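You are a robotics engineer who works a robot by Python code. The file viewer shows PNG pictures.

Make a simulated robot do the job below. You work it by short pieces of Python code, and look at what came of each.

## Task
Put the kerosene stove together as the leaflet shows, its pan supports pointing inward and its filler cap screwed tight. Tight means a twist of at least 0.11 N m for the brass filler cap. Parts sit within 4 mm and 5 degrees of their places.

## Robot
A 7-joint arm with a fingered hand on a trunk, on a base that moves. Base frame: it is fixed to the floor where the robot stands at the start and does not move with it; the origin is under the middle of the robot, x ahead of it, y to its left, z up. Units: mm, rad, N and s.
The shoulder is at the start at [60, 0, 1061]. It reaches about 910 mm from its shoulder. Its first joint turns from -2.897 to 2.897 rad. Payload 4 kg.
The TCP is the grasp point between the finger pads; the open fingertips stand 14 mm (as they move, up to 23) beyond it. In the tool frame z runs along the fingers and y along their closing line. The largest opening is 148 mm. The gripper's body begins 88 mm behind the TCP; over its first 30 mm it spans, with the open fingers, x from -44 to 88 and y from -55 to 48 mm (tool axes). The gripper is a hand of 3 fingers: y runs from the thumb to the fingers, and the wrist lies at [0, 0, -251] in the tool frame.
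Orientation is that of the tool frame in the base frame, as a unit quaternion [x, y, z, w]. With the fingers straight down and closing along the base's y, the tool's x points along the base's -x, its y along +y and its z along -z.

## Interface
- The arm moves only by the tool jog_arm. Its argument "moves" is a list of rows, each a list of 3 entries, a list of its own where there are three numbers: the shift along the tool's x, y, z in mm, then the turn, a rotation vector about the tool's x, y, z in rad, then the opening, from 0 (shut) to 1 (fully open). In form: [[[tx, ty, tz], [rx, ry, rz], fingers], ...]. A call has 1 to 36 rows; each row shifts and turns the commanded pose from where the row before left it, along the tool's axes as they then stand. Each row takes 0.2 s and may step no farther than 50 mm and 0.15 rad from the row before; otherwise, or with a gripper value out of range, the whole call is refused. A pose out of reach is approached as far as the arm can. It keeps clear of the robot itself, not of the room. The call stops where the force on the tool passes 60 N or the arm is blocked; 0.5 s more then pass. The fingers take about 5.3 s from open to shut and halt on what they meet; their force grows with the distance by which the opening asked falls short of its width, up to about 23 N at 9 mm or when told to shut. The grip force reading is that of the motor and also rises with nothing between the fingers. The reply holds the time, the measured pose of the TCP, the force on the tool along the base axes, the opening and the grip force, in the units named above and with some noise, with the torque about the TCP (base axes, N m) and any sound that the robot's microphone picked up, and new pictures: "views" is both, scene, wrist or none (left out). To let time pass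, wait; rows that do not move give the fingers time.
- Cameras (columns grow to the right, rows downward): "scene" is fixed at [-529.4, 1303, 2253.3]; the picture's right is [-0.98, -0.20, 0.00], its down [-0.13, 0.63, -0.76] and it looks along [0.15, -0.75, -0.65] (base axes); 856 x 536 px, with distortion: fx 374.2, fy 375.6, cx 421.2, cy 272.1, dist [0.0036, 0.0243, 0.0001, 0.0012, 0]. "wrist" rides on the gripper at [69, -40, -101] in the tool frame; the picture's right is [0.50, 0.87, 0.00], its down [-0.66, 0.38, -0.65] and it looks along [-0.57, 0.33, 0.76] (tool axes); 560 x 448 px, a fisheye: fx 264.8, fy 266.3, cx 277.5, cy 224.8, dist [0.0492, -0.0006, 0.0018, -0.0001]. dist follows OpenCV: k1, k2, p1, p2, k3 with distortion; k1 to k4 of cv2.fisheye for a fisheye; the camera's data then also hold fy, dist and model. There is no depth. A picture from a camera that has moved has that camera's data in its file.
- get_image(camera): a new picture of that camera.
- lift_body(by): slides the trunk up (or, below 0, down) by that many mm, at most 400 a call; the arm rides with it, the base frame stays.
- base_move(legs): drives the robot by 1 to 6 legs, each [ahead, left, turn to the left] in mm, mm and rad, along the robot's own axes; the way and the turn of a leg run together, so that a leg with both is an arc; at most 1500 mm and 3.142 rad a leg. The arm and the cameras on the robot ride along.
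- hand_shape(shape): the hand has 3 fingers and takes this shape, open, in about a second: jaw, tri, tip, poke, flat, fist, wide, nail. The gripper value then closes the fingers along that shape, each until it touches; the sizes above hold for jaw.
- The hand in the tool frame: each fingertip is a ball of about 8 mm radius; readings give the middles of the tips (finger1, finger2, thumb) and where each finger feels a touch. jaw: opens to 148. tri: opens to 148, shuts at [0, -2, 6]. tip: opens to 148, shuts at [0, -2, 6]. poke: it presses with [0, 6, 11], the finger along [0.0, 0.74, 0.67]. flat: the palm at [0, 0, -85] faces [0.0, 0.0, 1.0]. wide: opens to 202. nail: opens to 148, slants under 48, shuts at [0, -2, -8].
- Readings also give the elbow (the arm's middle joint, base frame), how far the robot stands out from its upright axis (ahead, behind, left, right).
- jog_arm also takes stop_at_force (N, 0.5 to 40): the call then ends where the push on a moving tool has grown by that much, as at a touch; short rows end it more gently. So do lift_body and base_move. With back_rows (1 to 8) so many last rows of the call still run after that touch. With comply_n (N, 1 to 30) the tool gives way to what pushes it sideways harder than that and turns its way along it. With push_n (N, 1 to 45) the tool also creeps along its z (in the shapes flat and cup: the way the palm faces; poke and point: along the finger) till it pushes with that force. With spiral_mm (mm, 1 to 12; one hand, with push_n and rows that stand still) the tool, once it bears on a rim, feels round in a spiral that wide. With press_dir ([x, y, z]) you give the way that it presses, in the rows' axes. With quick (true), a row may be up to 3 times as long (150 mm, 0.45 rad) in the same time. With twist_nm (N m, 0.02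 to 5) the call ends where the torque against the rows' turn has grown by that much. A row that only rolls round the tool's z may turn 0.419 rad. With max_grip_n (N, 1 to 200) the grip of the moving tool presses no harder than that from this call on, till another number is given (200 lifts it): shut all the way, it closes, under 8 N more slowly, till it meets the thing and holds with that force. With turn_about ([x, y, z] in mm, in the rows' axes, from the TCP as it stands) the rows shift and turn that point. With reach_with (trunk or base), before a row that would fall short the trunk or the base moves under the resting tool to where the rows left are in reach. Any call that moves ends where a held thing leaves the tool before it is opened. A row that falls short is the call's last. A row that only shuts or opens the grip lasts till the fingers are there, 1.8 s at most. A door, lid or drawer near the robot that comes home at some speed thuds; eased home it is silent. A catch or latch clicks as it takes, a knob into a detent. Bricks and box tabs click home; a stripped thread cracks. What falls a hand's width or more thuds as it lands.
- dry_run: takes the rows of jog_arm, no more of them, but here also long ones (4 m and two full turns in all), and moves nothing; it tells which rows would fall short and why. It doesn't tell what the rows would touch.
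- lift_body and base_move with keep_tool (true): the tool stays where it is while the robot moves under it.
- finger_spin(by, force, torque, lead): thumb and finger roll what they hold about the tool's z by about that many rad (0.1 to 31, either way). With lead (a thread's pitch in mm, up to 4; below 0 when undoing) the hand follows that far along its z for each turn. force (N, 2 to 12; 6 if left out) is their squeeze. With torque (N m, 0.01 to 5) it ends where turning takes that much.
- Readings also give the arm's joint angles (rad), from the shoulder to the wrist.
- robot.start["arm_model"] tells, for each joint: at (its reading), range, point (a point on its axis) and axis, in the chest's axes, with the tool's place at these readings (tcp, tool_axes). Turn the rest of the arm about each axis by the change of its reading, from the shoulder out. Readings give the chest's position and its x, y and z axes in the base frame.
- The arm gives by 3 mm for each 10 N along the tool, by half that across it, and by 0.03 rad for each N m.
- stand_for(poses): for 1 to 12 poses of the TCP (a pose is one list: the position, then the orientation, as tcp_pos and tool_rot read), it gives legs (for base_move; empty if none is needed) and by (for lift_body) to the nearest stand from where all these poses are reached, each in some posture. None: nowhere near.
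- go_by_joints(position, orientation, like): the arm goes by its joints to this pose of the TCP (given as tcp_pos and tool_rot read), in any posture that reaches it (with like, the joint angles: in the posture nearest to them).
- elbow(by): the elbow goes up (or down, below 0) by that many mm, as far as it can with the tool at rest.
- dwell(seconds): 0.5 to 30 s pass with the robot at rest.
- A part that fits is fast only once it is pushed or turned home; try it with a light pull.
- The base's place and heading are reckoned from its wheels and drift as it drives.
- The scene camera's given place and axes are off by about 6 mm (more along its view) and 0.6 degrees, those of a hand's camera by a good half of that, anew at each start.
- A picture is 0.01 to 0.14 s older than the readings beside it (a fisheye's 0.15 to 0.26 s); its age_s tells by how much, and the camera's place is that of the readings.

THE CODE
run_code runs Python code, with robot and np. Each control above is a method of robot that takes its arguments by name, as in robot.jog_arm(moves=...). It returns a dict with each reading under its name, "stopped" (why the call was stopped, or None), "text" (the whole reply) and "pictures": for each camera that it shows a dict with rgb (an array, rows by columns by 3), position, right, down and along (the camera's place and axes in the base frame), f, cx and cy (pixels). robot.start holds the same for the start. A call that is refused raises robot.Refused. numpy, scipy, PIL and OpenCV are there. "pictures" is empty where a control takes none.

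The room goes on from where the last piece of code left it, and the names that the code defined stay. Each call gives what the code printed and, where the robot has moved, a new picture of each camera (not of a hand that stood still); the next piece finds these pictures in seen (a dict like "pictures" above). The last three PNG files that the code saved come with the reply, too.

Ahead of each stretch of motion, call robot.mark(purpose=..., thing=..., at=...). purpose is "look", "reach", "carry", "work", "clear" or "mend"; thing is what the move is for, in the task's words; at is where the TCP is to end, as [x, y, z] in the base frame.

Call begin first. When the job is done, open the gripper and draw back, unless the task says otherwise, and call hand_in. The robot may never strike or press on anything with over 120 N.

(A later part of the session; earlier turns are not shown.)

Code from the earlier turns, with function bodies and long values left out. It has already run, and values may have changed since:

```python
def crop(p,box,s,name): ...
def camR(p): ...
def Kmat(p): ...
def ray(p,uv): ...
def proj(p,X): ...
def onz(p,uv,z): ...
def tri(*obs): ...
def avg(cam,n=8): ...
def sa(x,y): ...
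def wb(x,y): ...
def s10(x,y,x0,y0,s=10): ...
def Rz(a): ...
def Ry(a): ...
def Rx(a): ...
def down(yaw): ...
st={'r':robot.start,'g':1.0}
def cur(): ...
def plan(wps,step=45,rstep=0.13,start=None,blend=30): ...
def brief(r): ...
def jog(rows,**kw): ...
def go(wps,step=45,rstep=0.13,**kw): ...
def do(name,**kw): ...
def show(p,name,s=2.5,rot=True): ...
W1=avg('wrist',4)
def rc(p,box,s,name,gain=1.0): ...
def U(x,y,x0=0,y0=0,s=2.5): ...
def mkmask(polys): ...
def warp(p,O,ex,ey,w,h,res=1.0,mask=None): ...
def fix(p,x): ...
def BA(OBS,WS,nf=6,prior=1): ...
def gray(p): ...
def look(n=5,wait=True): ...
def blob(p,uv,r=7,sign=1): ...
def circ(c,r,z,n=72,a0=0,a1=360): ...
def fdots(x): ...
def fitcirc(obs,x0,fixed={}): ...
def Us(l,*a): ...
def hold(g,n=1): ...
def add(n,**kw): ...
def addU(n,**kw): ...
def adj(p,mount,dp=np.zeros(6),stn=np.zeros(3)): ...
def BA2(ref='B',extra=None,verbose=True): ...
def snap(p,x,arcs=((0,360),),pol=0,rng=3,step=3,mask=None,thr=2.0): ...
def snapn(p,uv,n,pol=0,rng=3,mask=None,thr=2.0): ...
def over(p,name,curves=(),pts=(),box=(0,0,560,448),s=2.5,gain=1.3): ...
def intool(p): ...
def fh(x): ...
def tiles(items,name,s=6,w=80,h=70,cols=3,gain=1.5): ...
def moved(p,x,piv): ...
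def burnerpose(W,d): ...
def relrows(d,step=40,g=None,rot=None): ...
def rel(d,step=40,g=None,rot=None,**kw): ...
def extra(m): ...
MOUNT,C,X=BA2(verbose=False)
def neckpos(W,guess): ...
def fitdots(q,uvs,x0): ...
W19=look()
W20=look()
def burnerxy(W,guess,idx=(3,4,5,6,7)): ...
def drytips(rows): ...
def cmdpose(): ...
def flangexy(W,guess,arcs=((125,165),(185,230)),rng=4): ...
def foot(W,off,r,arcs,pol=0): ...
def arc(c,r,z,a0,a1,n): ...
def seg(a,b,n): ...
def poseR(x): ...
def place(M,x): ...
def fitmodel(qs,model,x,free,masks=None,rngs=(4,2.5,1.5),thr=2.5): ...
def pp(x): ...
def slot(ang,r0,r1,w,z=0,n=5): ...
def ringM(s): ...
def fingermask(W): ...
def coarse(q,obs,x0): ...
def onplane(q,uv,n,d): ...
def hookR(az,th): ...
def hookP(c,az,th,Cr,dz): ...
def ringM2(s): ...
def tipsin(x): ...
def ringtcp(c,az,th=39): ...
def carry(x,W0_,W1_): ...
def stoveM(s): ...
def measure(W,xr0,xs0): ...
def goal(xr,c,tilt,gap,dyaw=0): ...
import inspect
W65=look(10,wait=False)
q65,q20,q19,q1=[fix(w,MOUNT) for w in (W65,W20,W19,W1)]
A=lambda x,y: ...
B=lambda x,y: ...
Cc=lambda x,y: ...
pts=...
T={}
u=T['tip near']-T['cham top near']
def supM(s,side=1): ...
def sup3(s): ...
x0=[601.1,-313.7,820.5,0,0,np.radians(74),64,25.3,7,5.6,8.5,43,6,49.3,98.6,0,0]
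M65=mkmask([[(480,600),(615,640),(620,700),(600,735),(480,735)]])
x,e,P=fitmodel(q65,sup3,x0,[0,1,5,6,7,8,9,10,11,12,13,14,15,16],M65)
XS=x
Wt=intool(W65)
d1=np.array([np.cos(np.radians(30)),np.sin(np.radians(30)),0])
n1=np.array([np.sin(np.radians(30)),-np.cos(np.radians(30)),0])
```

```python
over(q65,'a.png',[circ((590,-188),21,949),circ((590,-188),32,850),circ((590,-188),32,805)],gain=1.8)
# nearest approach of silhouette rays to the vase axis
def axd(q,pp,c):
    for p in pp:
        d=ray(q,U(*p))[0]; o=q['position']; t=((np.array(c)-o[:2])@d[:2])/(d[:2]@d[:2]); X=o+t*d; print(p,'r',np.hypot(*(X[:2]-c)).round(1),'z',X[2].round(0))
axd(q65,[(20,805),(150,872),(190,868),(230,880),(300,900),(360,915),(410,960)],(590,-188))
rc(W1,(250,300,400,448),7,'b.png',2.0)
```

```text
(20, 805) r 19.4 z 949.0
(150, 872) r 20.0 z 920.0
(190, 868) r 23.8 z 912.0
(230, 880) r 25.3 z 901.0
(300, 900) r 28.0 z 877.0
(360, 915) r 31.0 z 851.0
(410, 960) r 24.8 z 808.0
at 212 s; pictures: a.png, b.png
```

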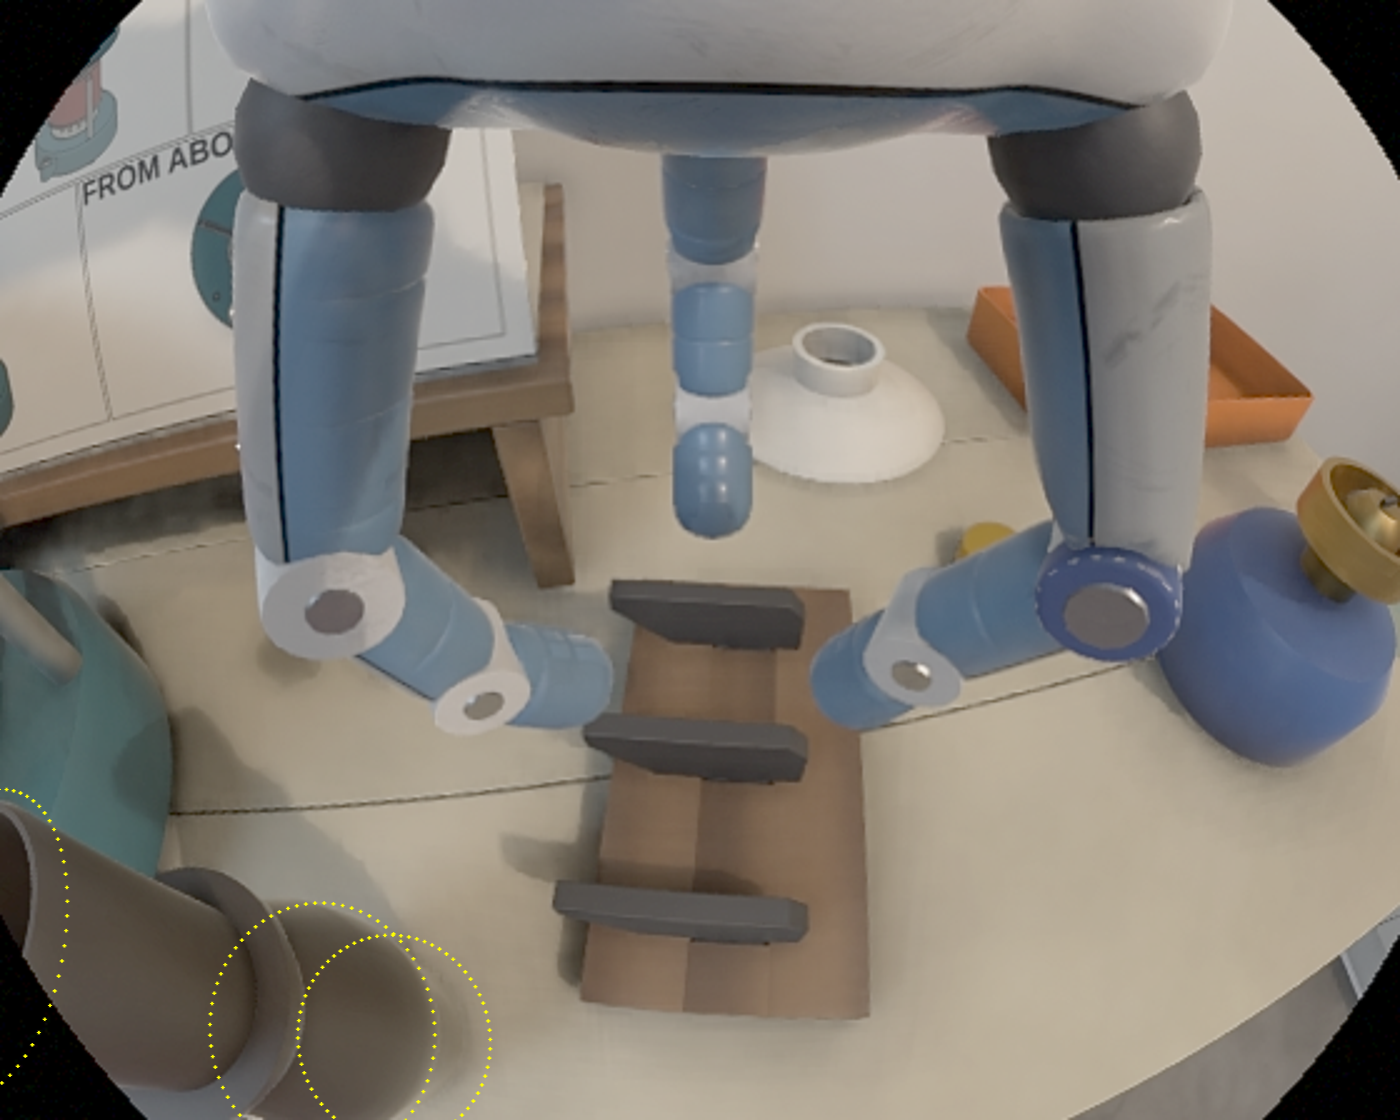

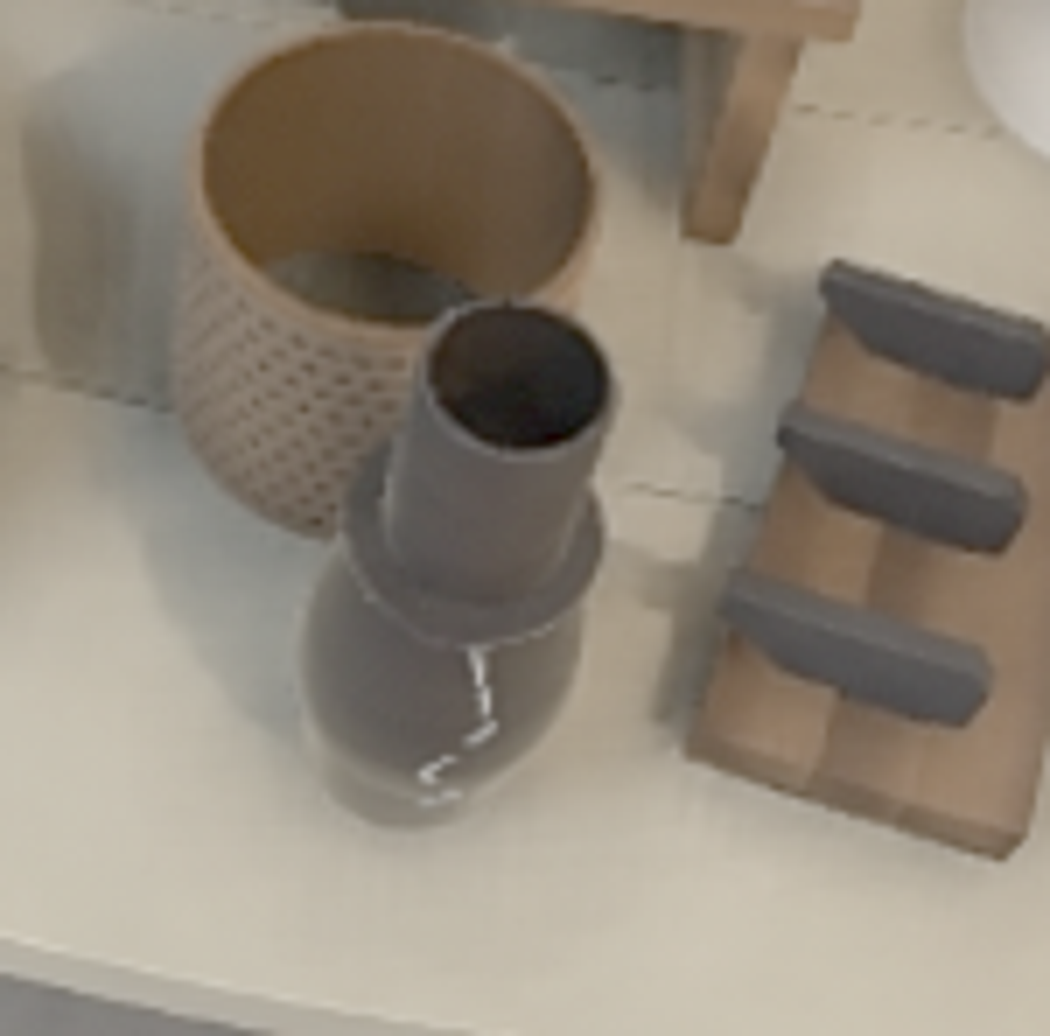

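```python
SH=XS[6:13].copy()
def grip_of(x,al=25,off=3.7):
    R=poseR(x); return x[:3]+R@[al,-off,20.8], np.degrees(x[5])-120
def supx(i):
    x=np.r_[XS[:6],SH]; x[:3]+=poseR(x)@[0,-[0,XS[13],XS[14]][i],0]; return x
gp,gy=grip_of(supx(1)); print(gp,gy)
robot.mark(purpose='reach',thing='pan support 1',at=gp.round(1).tolist())
go([(gp+[0,0,22],down(gy),0.23)],step=18)
W66=look(); q66=fix(W66,MOUNT); brief(st['r'])
over(q66,'a.png',[place(sup3(XS[6:]),XS)[0]],gain=1.8)
```

```text
[ 659.094 -304.02   841.3  ] -46.08126153617171
t 213.3 pos [658.6, -306.5, 863.6] yaw/ry/rx [-45.9    0.12   0.3 ] F [0.3, -0.6, -0.2] T [0.0, -0.02, -0.01] gap 33.5 grip 0.0 stop None
   q [0.161, 0.74, -0.681, 1.698, 0.569, 0.913, -1.841] tips [[21.3, 12.2, 4.9], [-20.5, 11.8, 4.8], [0.8, -23.8, 6.1]] {"joints allow a turn about the tool's z of": [5.236, -2.269]}
t 213.8 pos [660.0, -304.9, 864.0] yaw/ry/rx [-45.9   -0.04   0.11] F [1.4, -1.1, -0.7] T [0.01, -0.02, 0.0] gap 33.0 grip 0.1 stop None
   q [0.159, 0.738, -0.681, 1.702, 0.569, 0.909, -1.841] tips [[22.1, 12.1, 5.9], [-21.0, 11.6, 6.1], [-0.2, -24.7, 5.9]] {'mean force': [-0.02, -0.18, -0.11]}
at 214 s; pictures: scene, wrist, a.png
```

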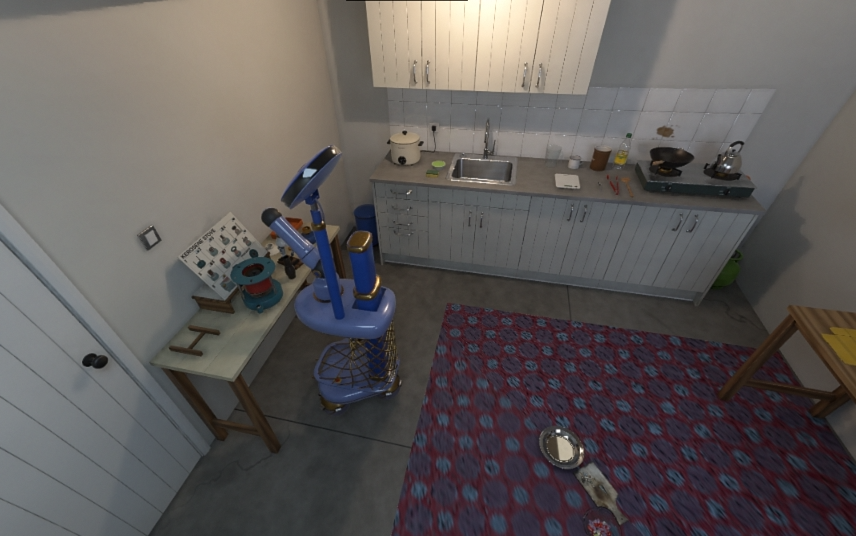

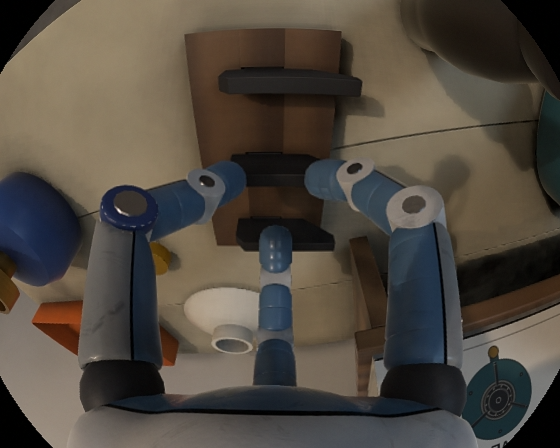

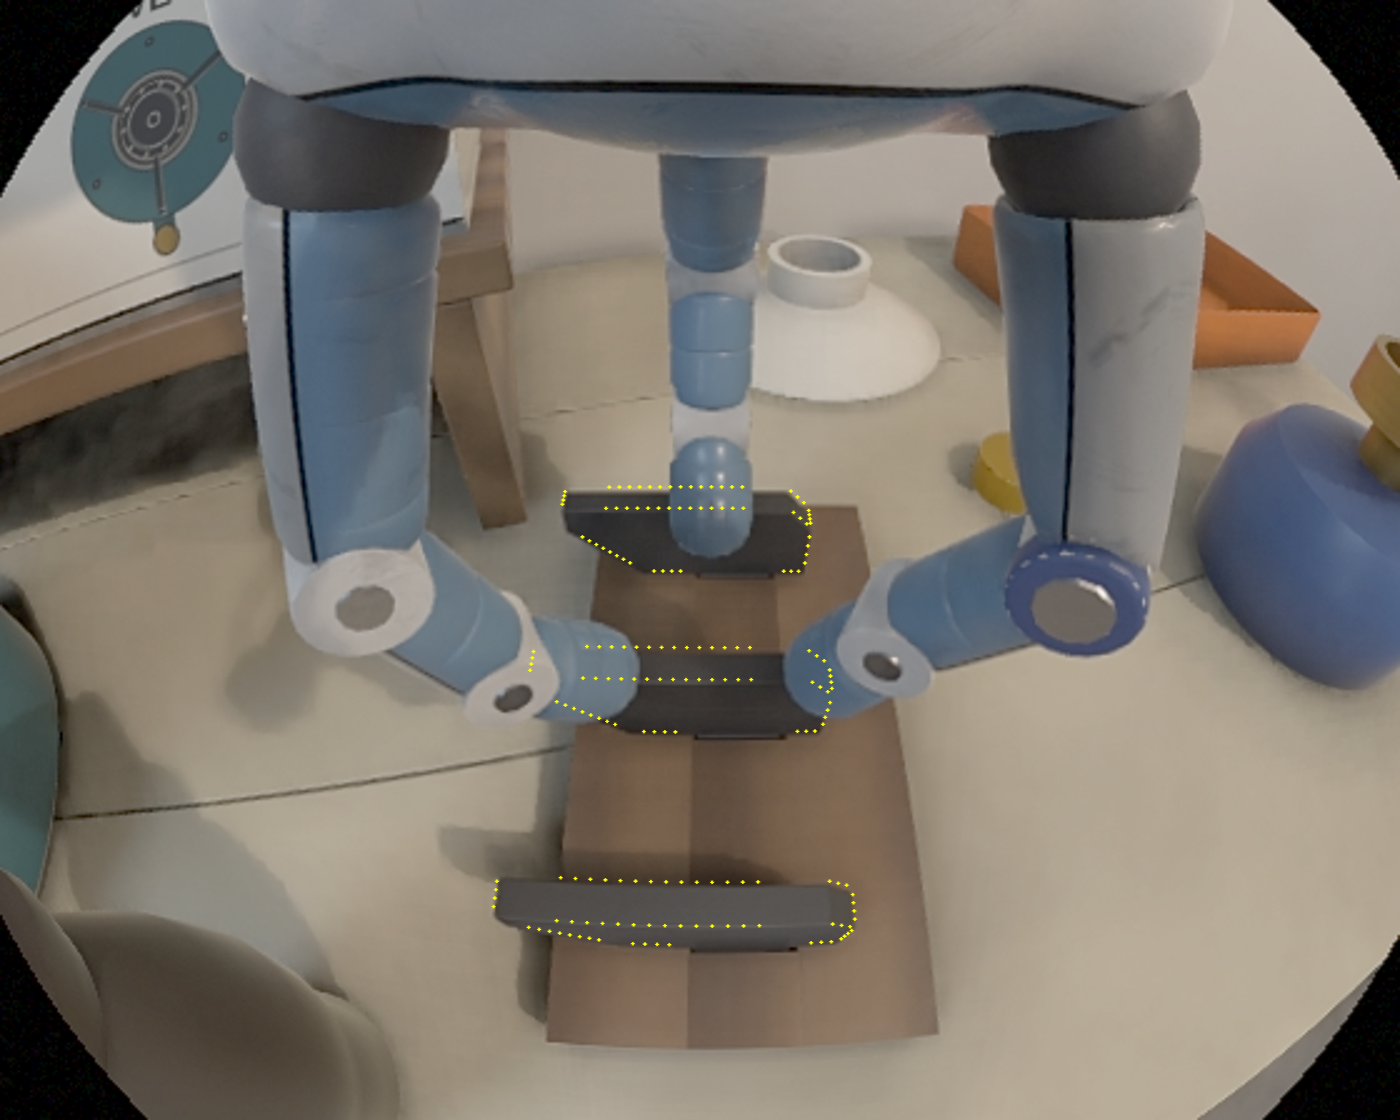

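```python
M66=mkmask([[(440,590),(600,615),(645,650),(645,700),(610,728),(440,735)],[(780,640),(830,600),(940,600),(940,700),(840,724),(780,700)],[(660,430),(760,430),(760,562),(660,562)]])
x,e,P=fitmodel(q66,sup3,XS,[0,1,2,5],M66); print(x.round(2),np.degrees(x[5]),e); x66=x
x,e,P=fitmodel([q65,q66],sup3,XS,[0,1,2,5,6,7,8,9,10,11,12,13,14,15,16],[M65,M66]); print(x.round(2),np.degrees(x[5]),e)
over(q66,'a.png',[place(sup3(x[6:]),x)[0]],[],(190,185,380,425),5,2.2)
t,R=W66['tcp']; tips=np.array([[21.3,12.3,5.8],[-21.3,12.3,5.8],[0,-24.6,5.8]])
def ball(q,c,r=8):
    d=c-q['position']; d/=np.linalg.norm(d); a=np.cross(d,[0,0,1.]); a/=np.linalg.norm(a); b=np.cross(d,a); an=np.linspace(0,6.283,30)
    return c+r*(np.outer(np.cos(an),a)+np.outer(np.sin(an),b))
over(q66,'b.png',[ball(q66,t+R@k) for k in tips],[],(200,170,370,310),6,1.5)
```

```text
[ 601.09 -313.31  819.5     0.      0.      1.29   64.21   24.77    7.76    6.46    6.92   44.41    7.16   48.93   97.81   -0.08   -0.08] 73.932587286918 0.20390870352622015
[ 602.   -314.8   812.4     0.      0.      1.28   67.34   25.63    8.24    6.35    6.43   46.88    7.41   51.26  102.44    0.47    0.62] 73.51722363540743 0.2734735748161767
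at 214 s; pictures: a.png, b.png
```

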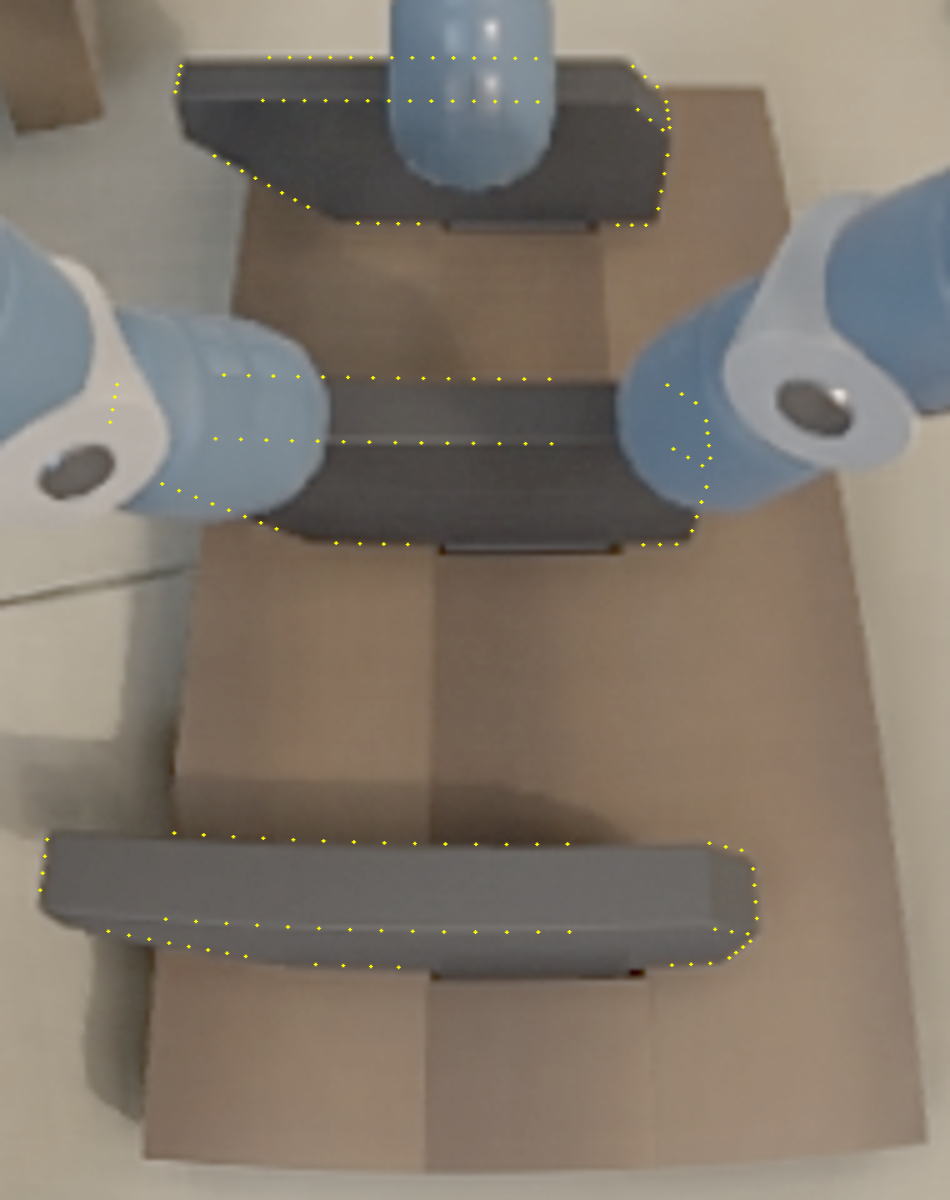

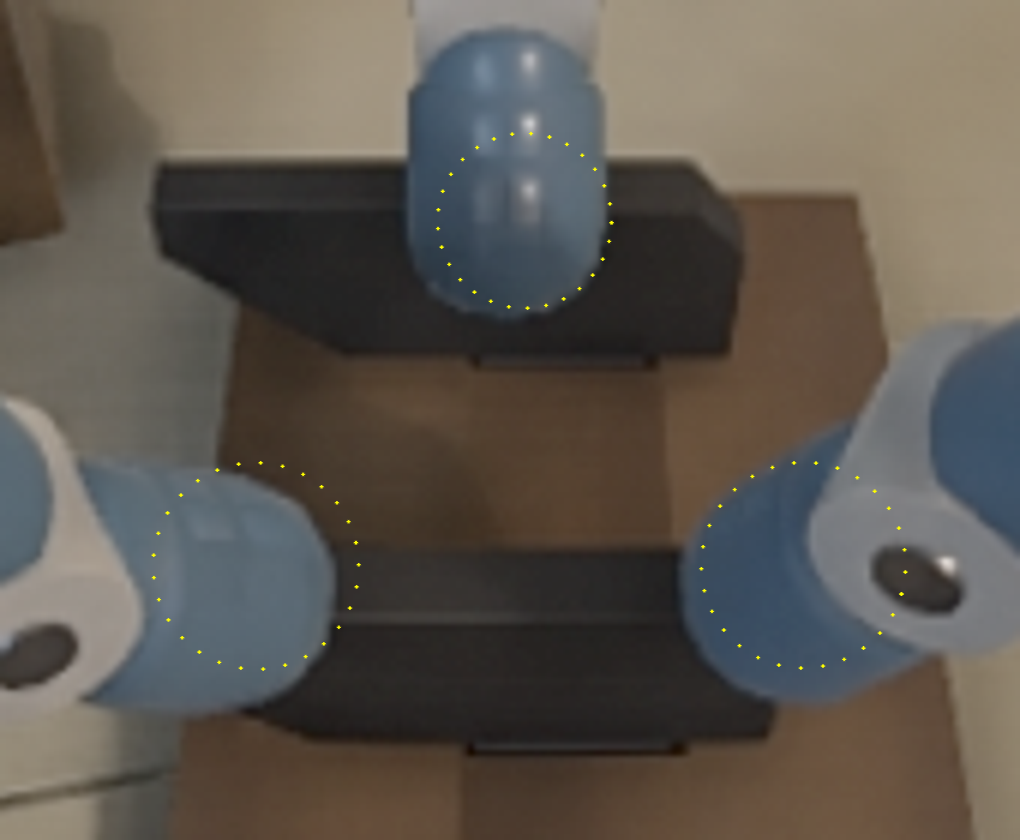

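```python
XS[:6]=x66[:6]; XS[2]=819.8
def grip_of(x,al=23.5,off=2.5):
    R=poseR(x); return x[:3]+R@[al,off,21.3], np.degrees(x[5])-120
gp,gy=grip_of(supx(1)); print(gp,gy)
robot.mark(purpose='reach',thing='pan support 1',at=gp.round(1).tolist())
p,R=cur()
rows=plan([(gp+[0,0,21],down(gy),0.23)],step=8)+plan([(gp,down(gy),0.23)],step=8,start=(gp+[0,0,21],down(gy)))
jog(rows,stop_at_force=6)
W67=look(); brief(st['r']); show(W67,'a.png')
```

```text
[ 652.209 -303.576  841.1  ] -46.06741271308201
t 215.5 pos [652.4, -304.3, 840.1] yaw/ry/rx [-45.9   -0.04   0.11] F [-0.7, -0.2, 0.4] T [0.0, -0.02, 0.01] gap 33.0 grip 0.0 stop None
   q [0.182, 0.759, -0.649, 1.742, 0.592, 0.846, -1.871] tips [[22.1, 12.1, 5.9], [-21.0, 11.6, 6.1], [-0.2, -24.7, 5.9]] {"joints allow a turn about the tool's z of": [5.236, -2.443]}
t 216.0 pos [652.4, -304.4, 839.8] yaw/ry/rx [-45.9   -0.04   0.11] F [-0.3, 0.9, -1.1] T [0.01, -0.01, -0.01] gap 33.0 grip 0.1 stop None
   q [0.182, 0.759, -0.648, 1.742, 0.592, 0.846, -1.873] tips [[22.1, 12.1, 5.9], [-21.0, 11.6, 6.1], [-0.2, -24.7, 5.9]] {'mean force': [-0.28, -0.03, -0.07]}
at 216 s; pictures: scene, wrist, a.png
```

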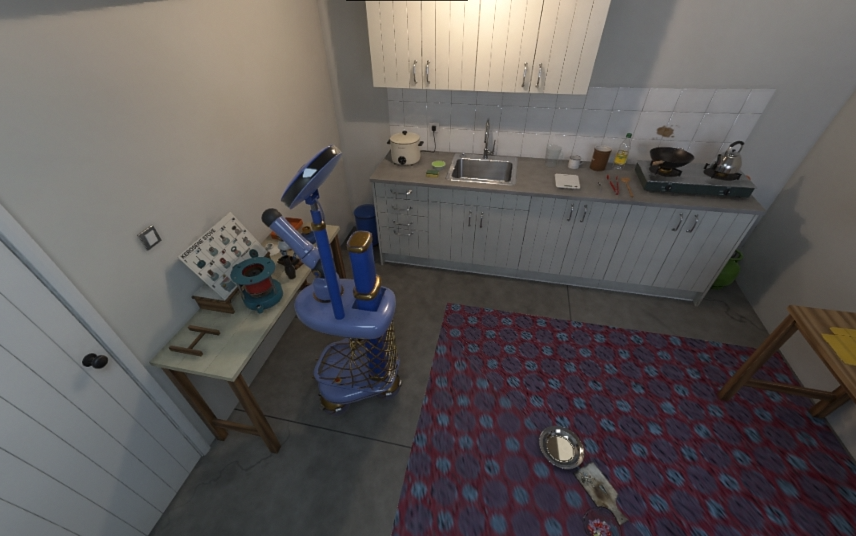

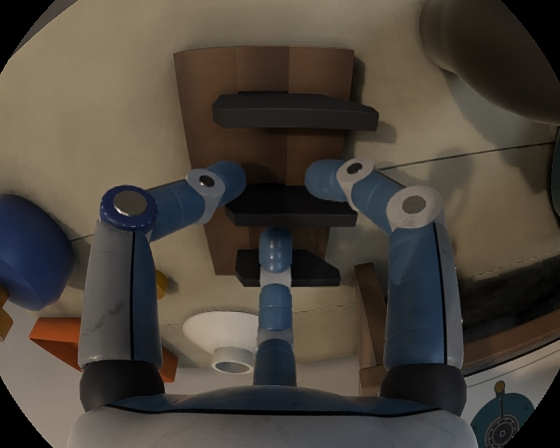

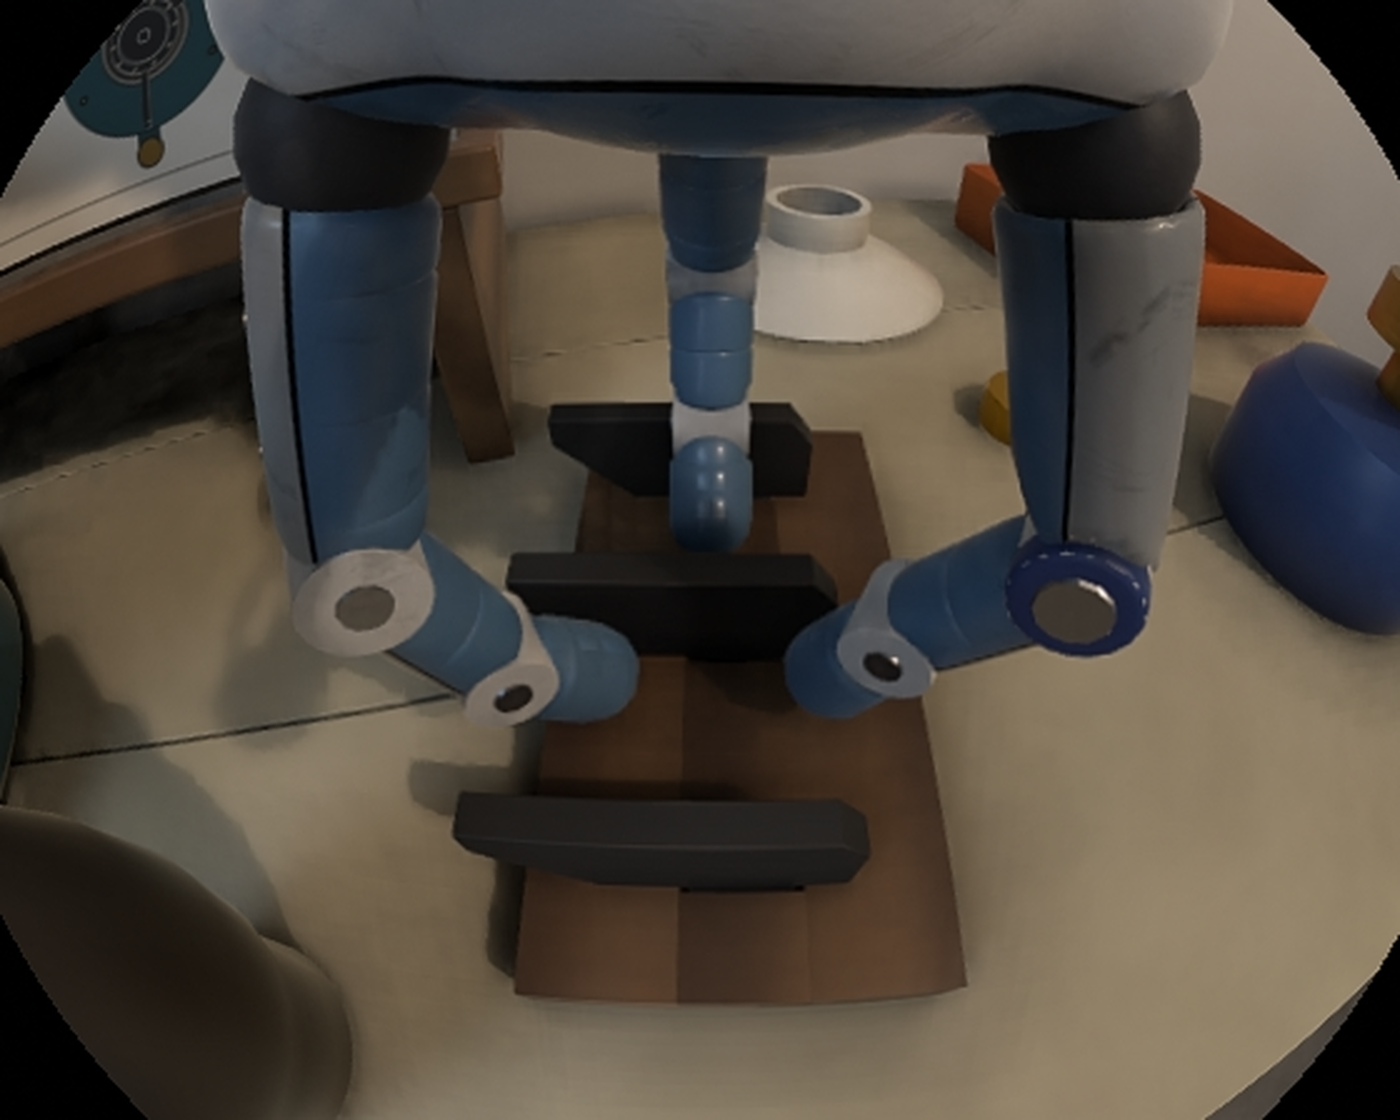

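```python
jog(hold(0.0,2),max_grip_n=12)
W68=look(); brief(st['r']); rc(W68,(170,150,390,410),4.5,'a.png',2.2)
```

```text
t 217.9 pos [651.9, -303.1, 839.5] yaw/ry/rx [-45.9   -0.04   0.11] F [0.3, 0.6, -0.7] T [0.01, -0.02, 0.0] gap 3.7 grip 12.4 stop None
   q [0.182, 0.761, -0.648, 1.742, 0.592, 0.845, -1.873] tips [[6.8, 2.4, 4.4], [-12.4, 8.1, 6.8], [-0.3, -6.5, 4.6]] {'mean force': [0.03, -0.1, 0.06], 'touch': [[3.4, 1.9, 4.8], [-7.6, 5.1, 6.8], [-0.5, -3.2, 4.9]], "joints allow a turn about the tool's z of": [5.236, -2.443]}
t 218.4 pos [651.9, -303.2, 839.6] yaw/ry/rx [-45.9   -0.04   0.11] F [-0.5, 1.0, 0.3] T [0.0, -0.03, 0.0] gap 3.6 grip 12.2 stop None
   q [0.182, 0.761, -0.648, 1.742, 0.592, 0.845, -1.873] tips [[5.9, 3.1, 4.1], [-12.4, 8.1, 6.8], [-0.3, -6.5, 4.6]] {'mean force': [0.46, -0.25, -0.14], 'touch': [[2.3, 2.9, 5.5], [-7.5, 4.9, 6.0], [-1.9, -2.9, 5.0]]}
at 218 s; pictures: scene, wrist, a.png
```

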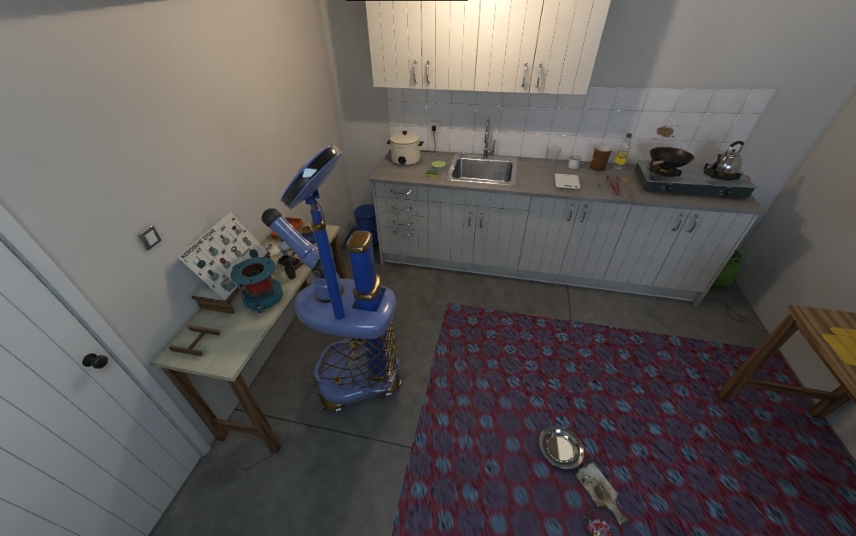

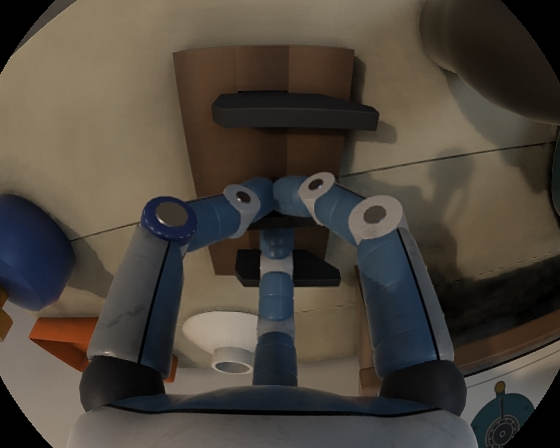

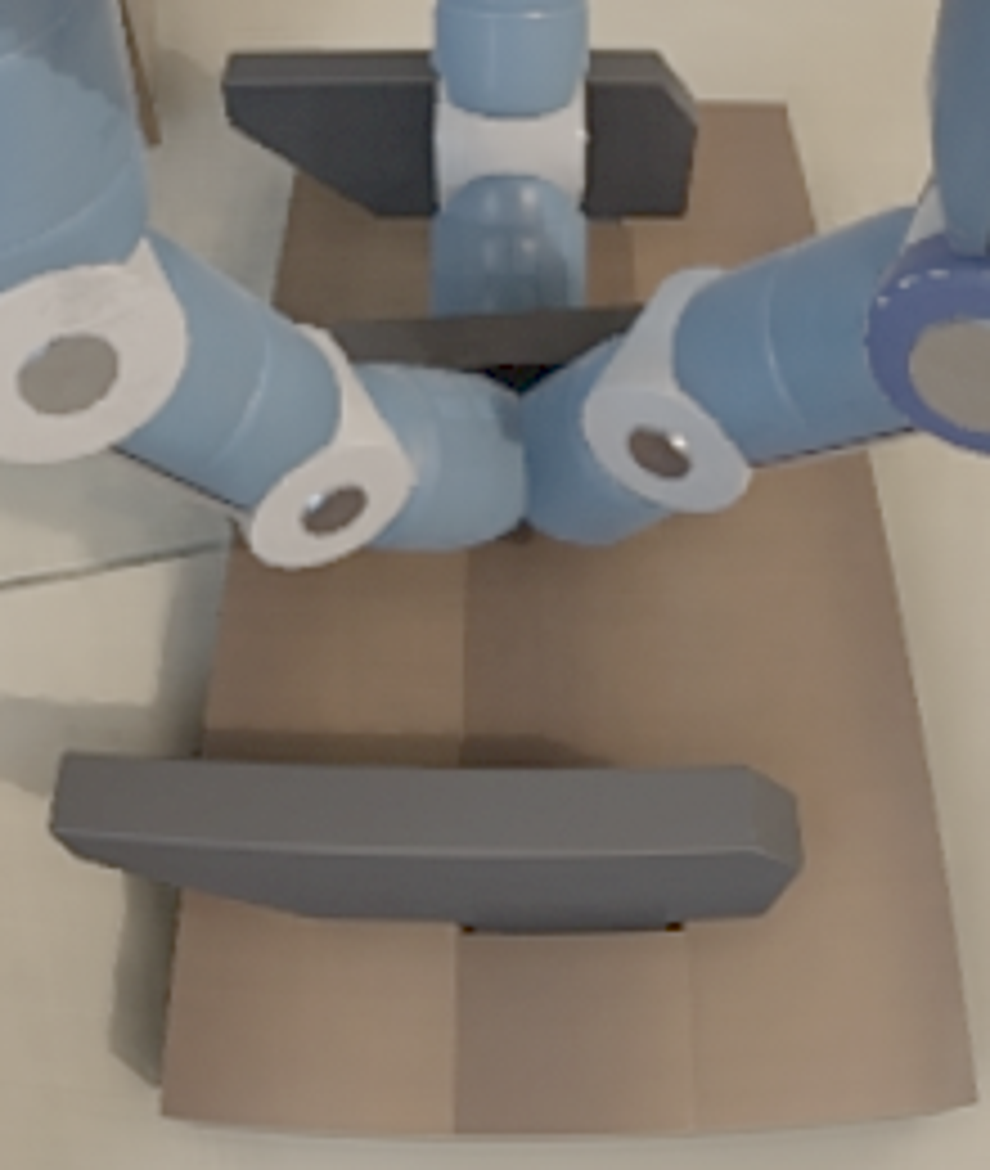

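```python
C=np.array([663.6,8.5]); 
def dirv(a): return np.array([np.cos(np.radians(a)),np.sin(np.radians(a)),0])
robot.mark(purpose='carry',thing='pan support 1',at=(np.r_[C,1024]+83*dirv(234.5)).round(0).tolist())
rel([0,0,45],step=8,stop_at_force=8)
W69=look(); brief(st['r']); rc(W69,(170,150,390,410),4.5,'a.png',2.2)
```

```text
t 220.6 pos [651.0, -304.5, 885.3] yaw/ry/rx [-45.9   -0.04   0.11] F [0.4, -0.2, -1.0] T [0.02, -0.01, -0.01] gap 4.3 grip 12.1 stop None
   q [0.134, 0.693, -0.723, 1.717, 0.55, 0.946, -1.843] tips [[5.7, 4.1, 4.2], [-13.6, 8.2, 6.7], [-0.3, -6.5, 4.6]] {'touch': [[2.0, 4.8, 6.7], [-7.9, 5.8, 5.8], [-1.5, -2.6, 5.2]], "joints allow a turn about the tool's z of": [5.236, -2.443]}
t 221.1 pos [651.1, -304.6, 885.5] yaw/ry/rx [-45.9   -0.04   0.11] F [0.6, -0.2, -1.6] T [-0.01, 0.03, -0.04] gap 4.3 grip 11.9 stop None
   q [0.134, 0.693, -0.723, 1.717, 0.55, 0.946, -1.843] tips [[5.7, 4.1, 4.2], [-13.6, 8.2, 6.7], [-0.3, -6.5, 4.6]] {'mean force': [-0.42, 0.13, -0.82], 'touch': [[2.1, 4.1, 6.7], [-8.1, 5.5, 6.4], [-2.1, -2.7, 5.4]]}
at 221 s; pictures: scene, wrist, a.png
```

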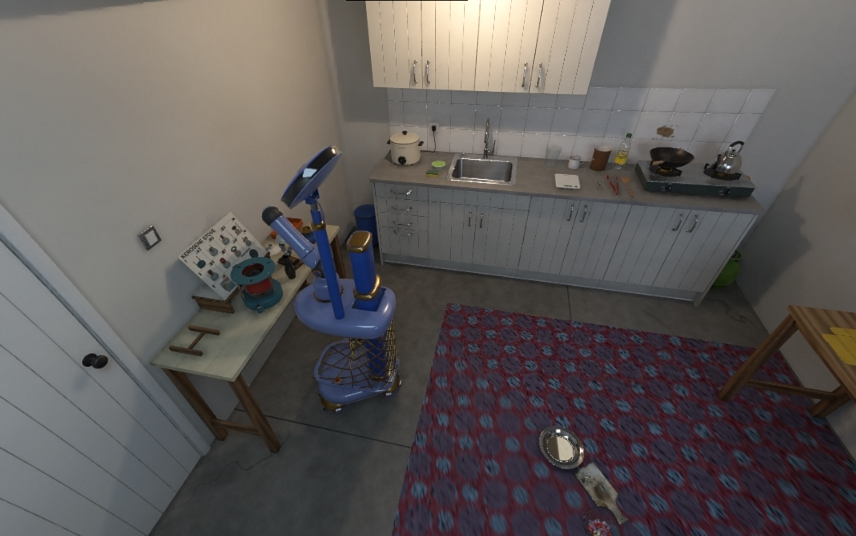

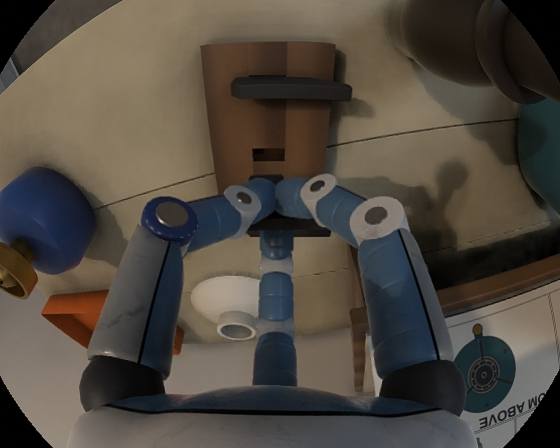

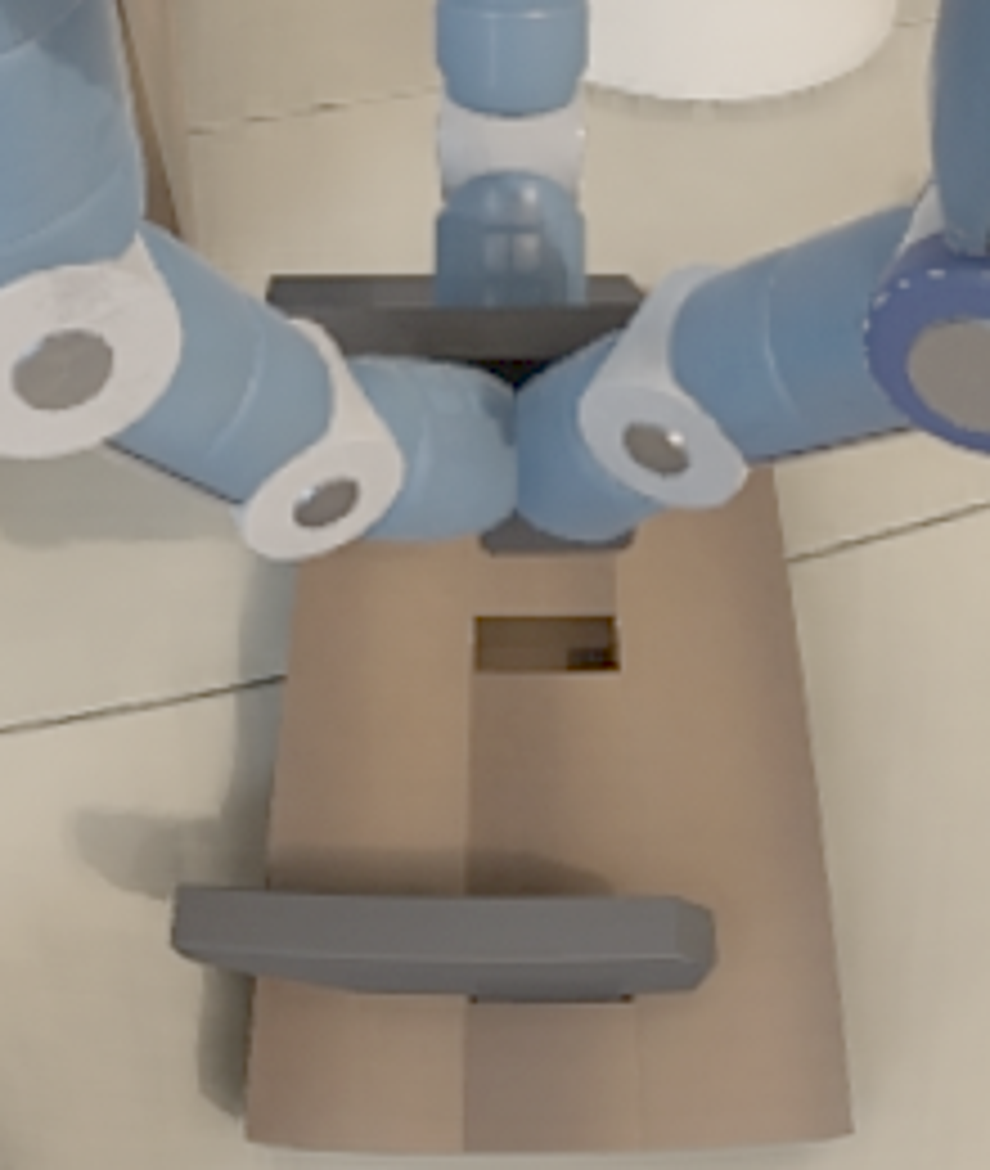

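```python
W69=look(10,wait=False)
rc(W69,(235,200,335,310),10,'a.png',2.2)
q67=fix(W67,MOUNT)
M67=mkmask([[(440,580),(530,590),(540,612),(600,615),(645,650),(645,700),(610,728),(440,735)],[(780,640),(830,600),(860,570),(940,560),(940,700),(840,724),(780,700)],[(660,380),(760,380),(760,556),(660,556)]])
x67,e,P=fitmodel(q67,sup3,XS,[0,1,2,5],M67); print(x67.round(2),np.degrees(x67[5]),e)
# hand frame H: x = along (pointed), y = toward camera, z = up ; origin TCP
HT=np.array([[.5,np.sqrt(.75),0],[np.sqrt(.75),-.5,0],[0,0,-1]]).T
def inH(W):
    q=intool(W); q['position']=HT.T@q['position']; q['right'],q['down'],q['along']=(HT.T@camR(q)).T; return q
t,R=W67['tcp']; o=x67[:3]+poseR(x67)@[0,-XS[13],0]; print('origin in H before closing',HT.T@R.T@(o-t))
t,R=W68['tcp']; print('after',HT.T@R.T@(o-t), inH(W69)['position'])
```

```text
[ 600.43 -314.31  818.46    0.      0.      1.29   64.21   24.77    7.76    6.46    6.92   44.41    7.16   48.93   97.81   -0.08   -0.08] 73.98874274930746 0.1971580183398898
origin in H before closing [-23.908  -1.659 -21.295]
after [-24.924  -2.468 -21.093] [ 3.225 76.138 99.718]
at 221 s; pictures: a.png
```

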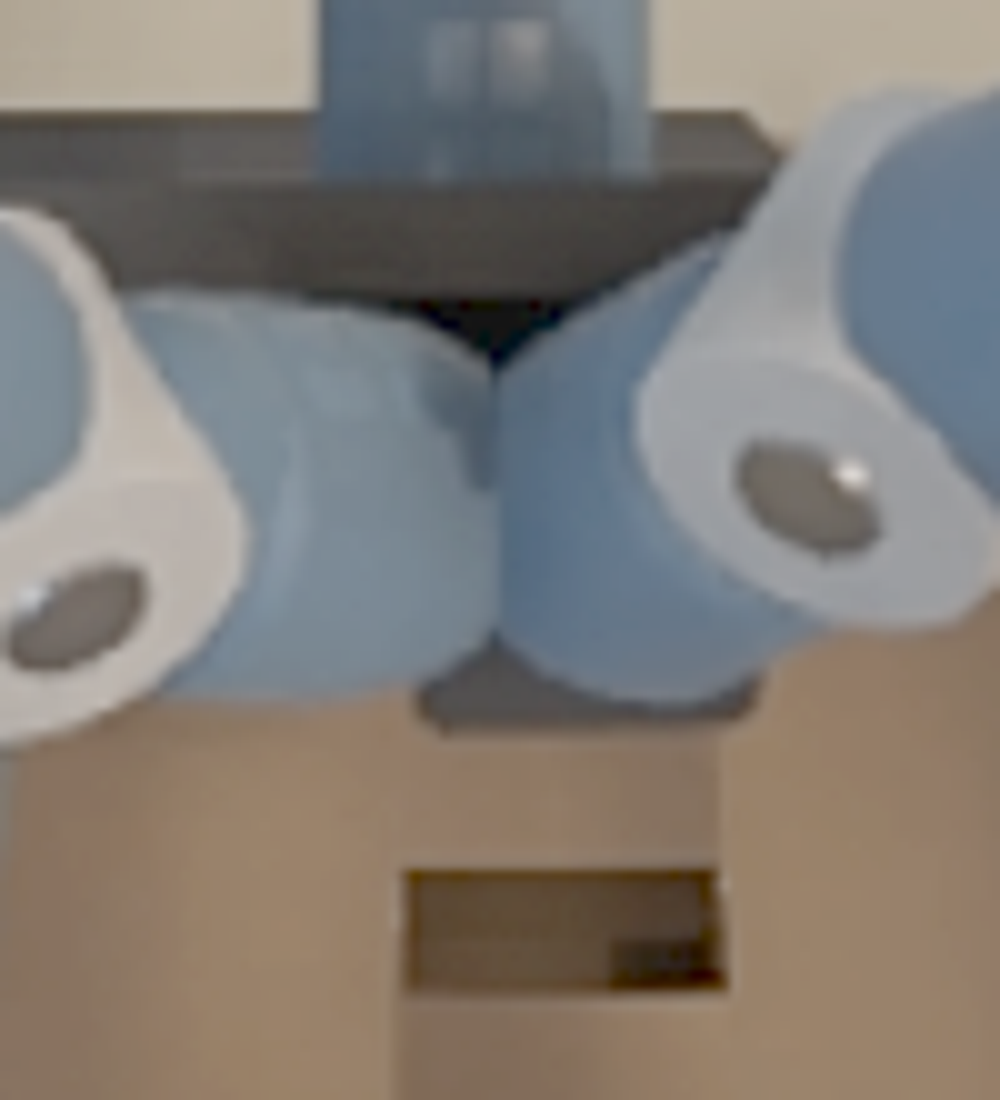

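```python
h69=inH(W69); V=lambda x,y:U(x,y,235,200,10)
def ony(q,uv,y):
    d=ray(q,uv)[0]; return q['position']+d*(y-q['position'][1])/d[1]
zt=-21.1+24.8
print('top far',[onz(h69,V(*p),zt).round(1) for p in [(330,184),(500,183),(640,181)]])
print('top near',[onz(h69,V(*p),zt).round(1) for p in [(500,301)]])
for y in (-1.5,-0.5,0.5):
    print(y,[ony(h69,V(*p),y).round(1) for p in [(416,700),(443,734),(590,730),(740,725),(760,695)]])
q69=fix(W69,MOUNT); Sx=[onz(q69,V(*p),819.8) for p in [(405,871),(719,870),(727,991),(403,995)]]
print([ (poseR(XS).T@(s-supx(1)[:3])).round(1) for s in Sx])
# leaflet picture of step 8
rc(W19,(30,10,110,100),12,'a.png',1.2)
```

```text
top far [array([10.1, -9. ,  3.7]), array([ 1.8, -9.1,  3.7]), array([-5.1, -9.2,  3.7])]
top near [array([ 1.8, -1.7,  3.7])]
-1.5 [array([  6.3,  -1.5, -32.6]), array([  4.8,  -1.5, -36.5]), array([ -3.9,  -1.5, -36. ]), array([-12.8,  -1.5, -35.5]), array([-13.6,  -1.5, -32.1])]
-0.5 [array([  6.3,  -0.5, -30.9]), array([  4.7,  -0.5, -34.7]), array([ -3.8,  -0.5, -34.3]), array([-12.5,  -0.5, -33.8]), array([-13.4,  -0.5, -30.4])]
0.5 [array([  6.2,   0.5, -29.1]), array([  4.7,   0.5, -33. ]), array([ -3.7,   0.5, -32.5]), array([-12.3,   0.5, -32. ]), array([-13.2,   0.5, -28.7])]
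[array([30. , -3.9,  0. ]), array([ 8.1, -4. ,  0. ]), array([8. , 5.2, 0. ]), array([30. ,  5.5,  0. ])]
at 221 s; pictures: a.png
```

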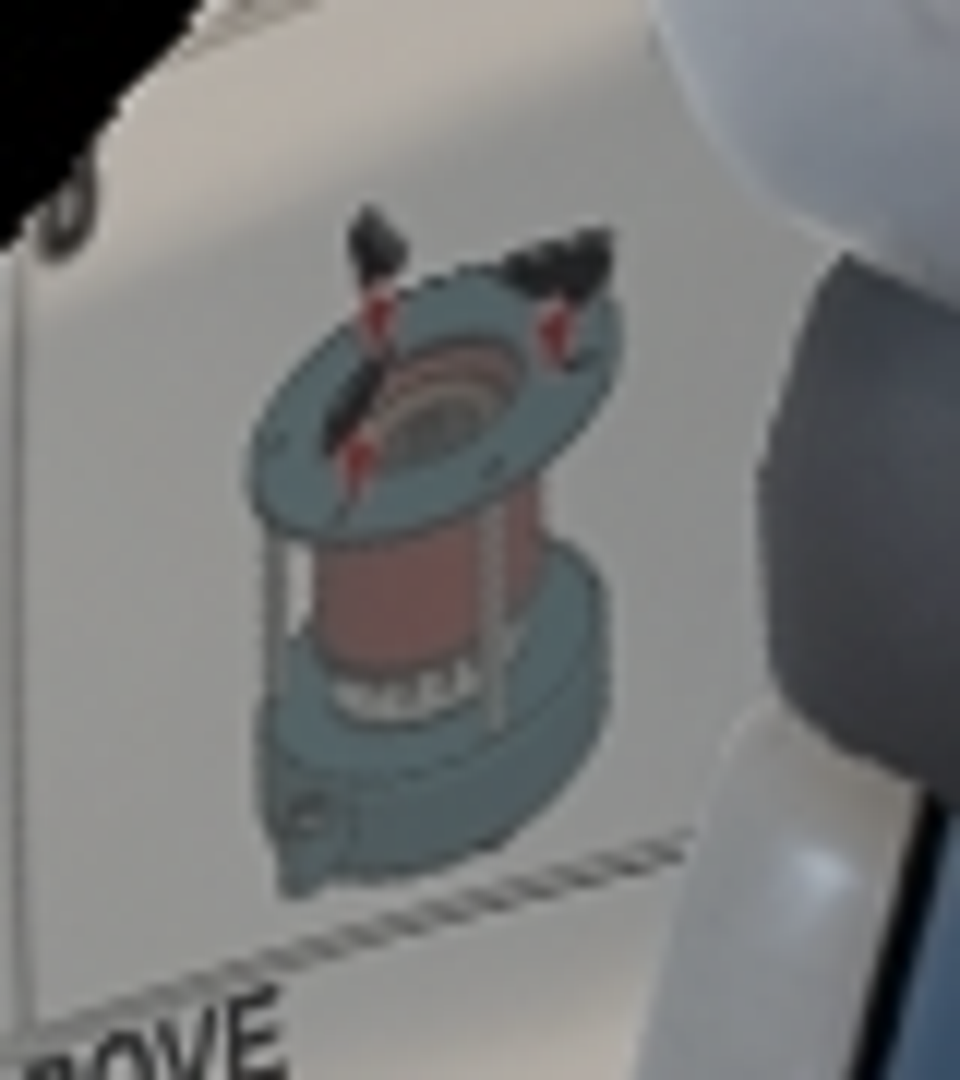

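```python
TAB=np.array([-3.8,-5.0,-35.7])
def tcp_for(S,ang,tab,dz):
    return np.array(S,float)-tab[0]*dirv(ang-180)-tab[1]*dirv(ang-90)+[0,0,-tab[2]+dz]
S=np.r_[C,1004]+88*dirv(234.5); tg=tcp_for(S,234.5,TAB,28); print(tg)
rows=plan([((649,-290,975),down(-50)),((640,-235,1045),down(-55)),((626,-150,1078),down(-61)),(tg,down(-65.5))],step=32)
print(robot.dry_run(moves=rows)['text'])
jog(rows)
W70=look(10); brief(st['r']); show(W70,'a.png'); rc(W70,(235,200,335,310),10,'b.png',1.8)
```

```text
[ 610.634  -57.145 1067.7  ]
every row is in reach
fingertips at the last pose, as now bent (base frame): [[614.0, -48.0, 1063.0], [625.0, -63.0, 1060.0], [606.0, -58.0, 1062.0]]
t 224.0 pos [610.5, -52.8, 1066.3] yaw/ry/rx [-65.5    0.09  -0.35] F [0.8, -0.4, -1.2] T [0.04, 0.0, 0.0] gap 4.3 grip 12.1 stop None
   q [-0.689, -0.038, -0.787, 1.96, -0.037, 1.21, -0.51] tips [[5.9, 3.1, 4.3], [-12.1, 7.5, 6.6], [-0.3, -6.5, 4.6]] {'touch': [[1.8, 4.6, 6.0], [-8.5, 6.3, 6.6], [-1.6, -4.4, 4.2]], "joints allow a turn about the tool's z of": [3.491, -2.443]}
t 224.6 pos [610.5, -54.3, 1065.5] yaw/ry/rx [-65.5    0.03  -0.25] F [0.6, 0.1, -0.5] T [-0.01, -0.01, -0.05] gap 4.7 grip 12.4 stop None
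   q [-0.689, -0.038, -0.789, 1.957, -0.033, 1.213, -0.515] tips [[5.9, 3.1, 4.3], [-12.1, 7.5, 6.6], [-0.3, -6.5, 4.6]] {'mean force': [0.08, -0.13, -0.76], 'touch': [[2.1, 3.9, 6.0], [-8.3, 6.3, 5.7], [-2.9, -5.2, 5.6]]}
at 225 s; pictures: scene, wrist, a.png, b.png
```

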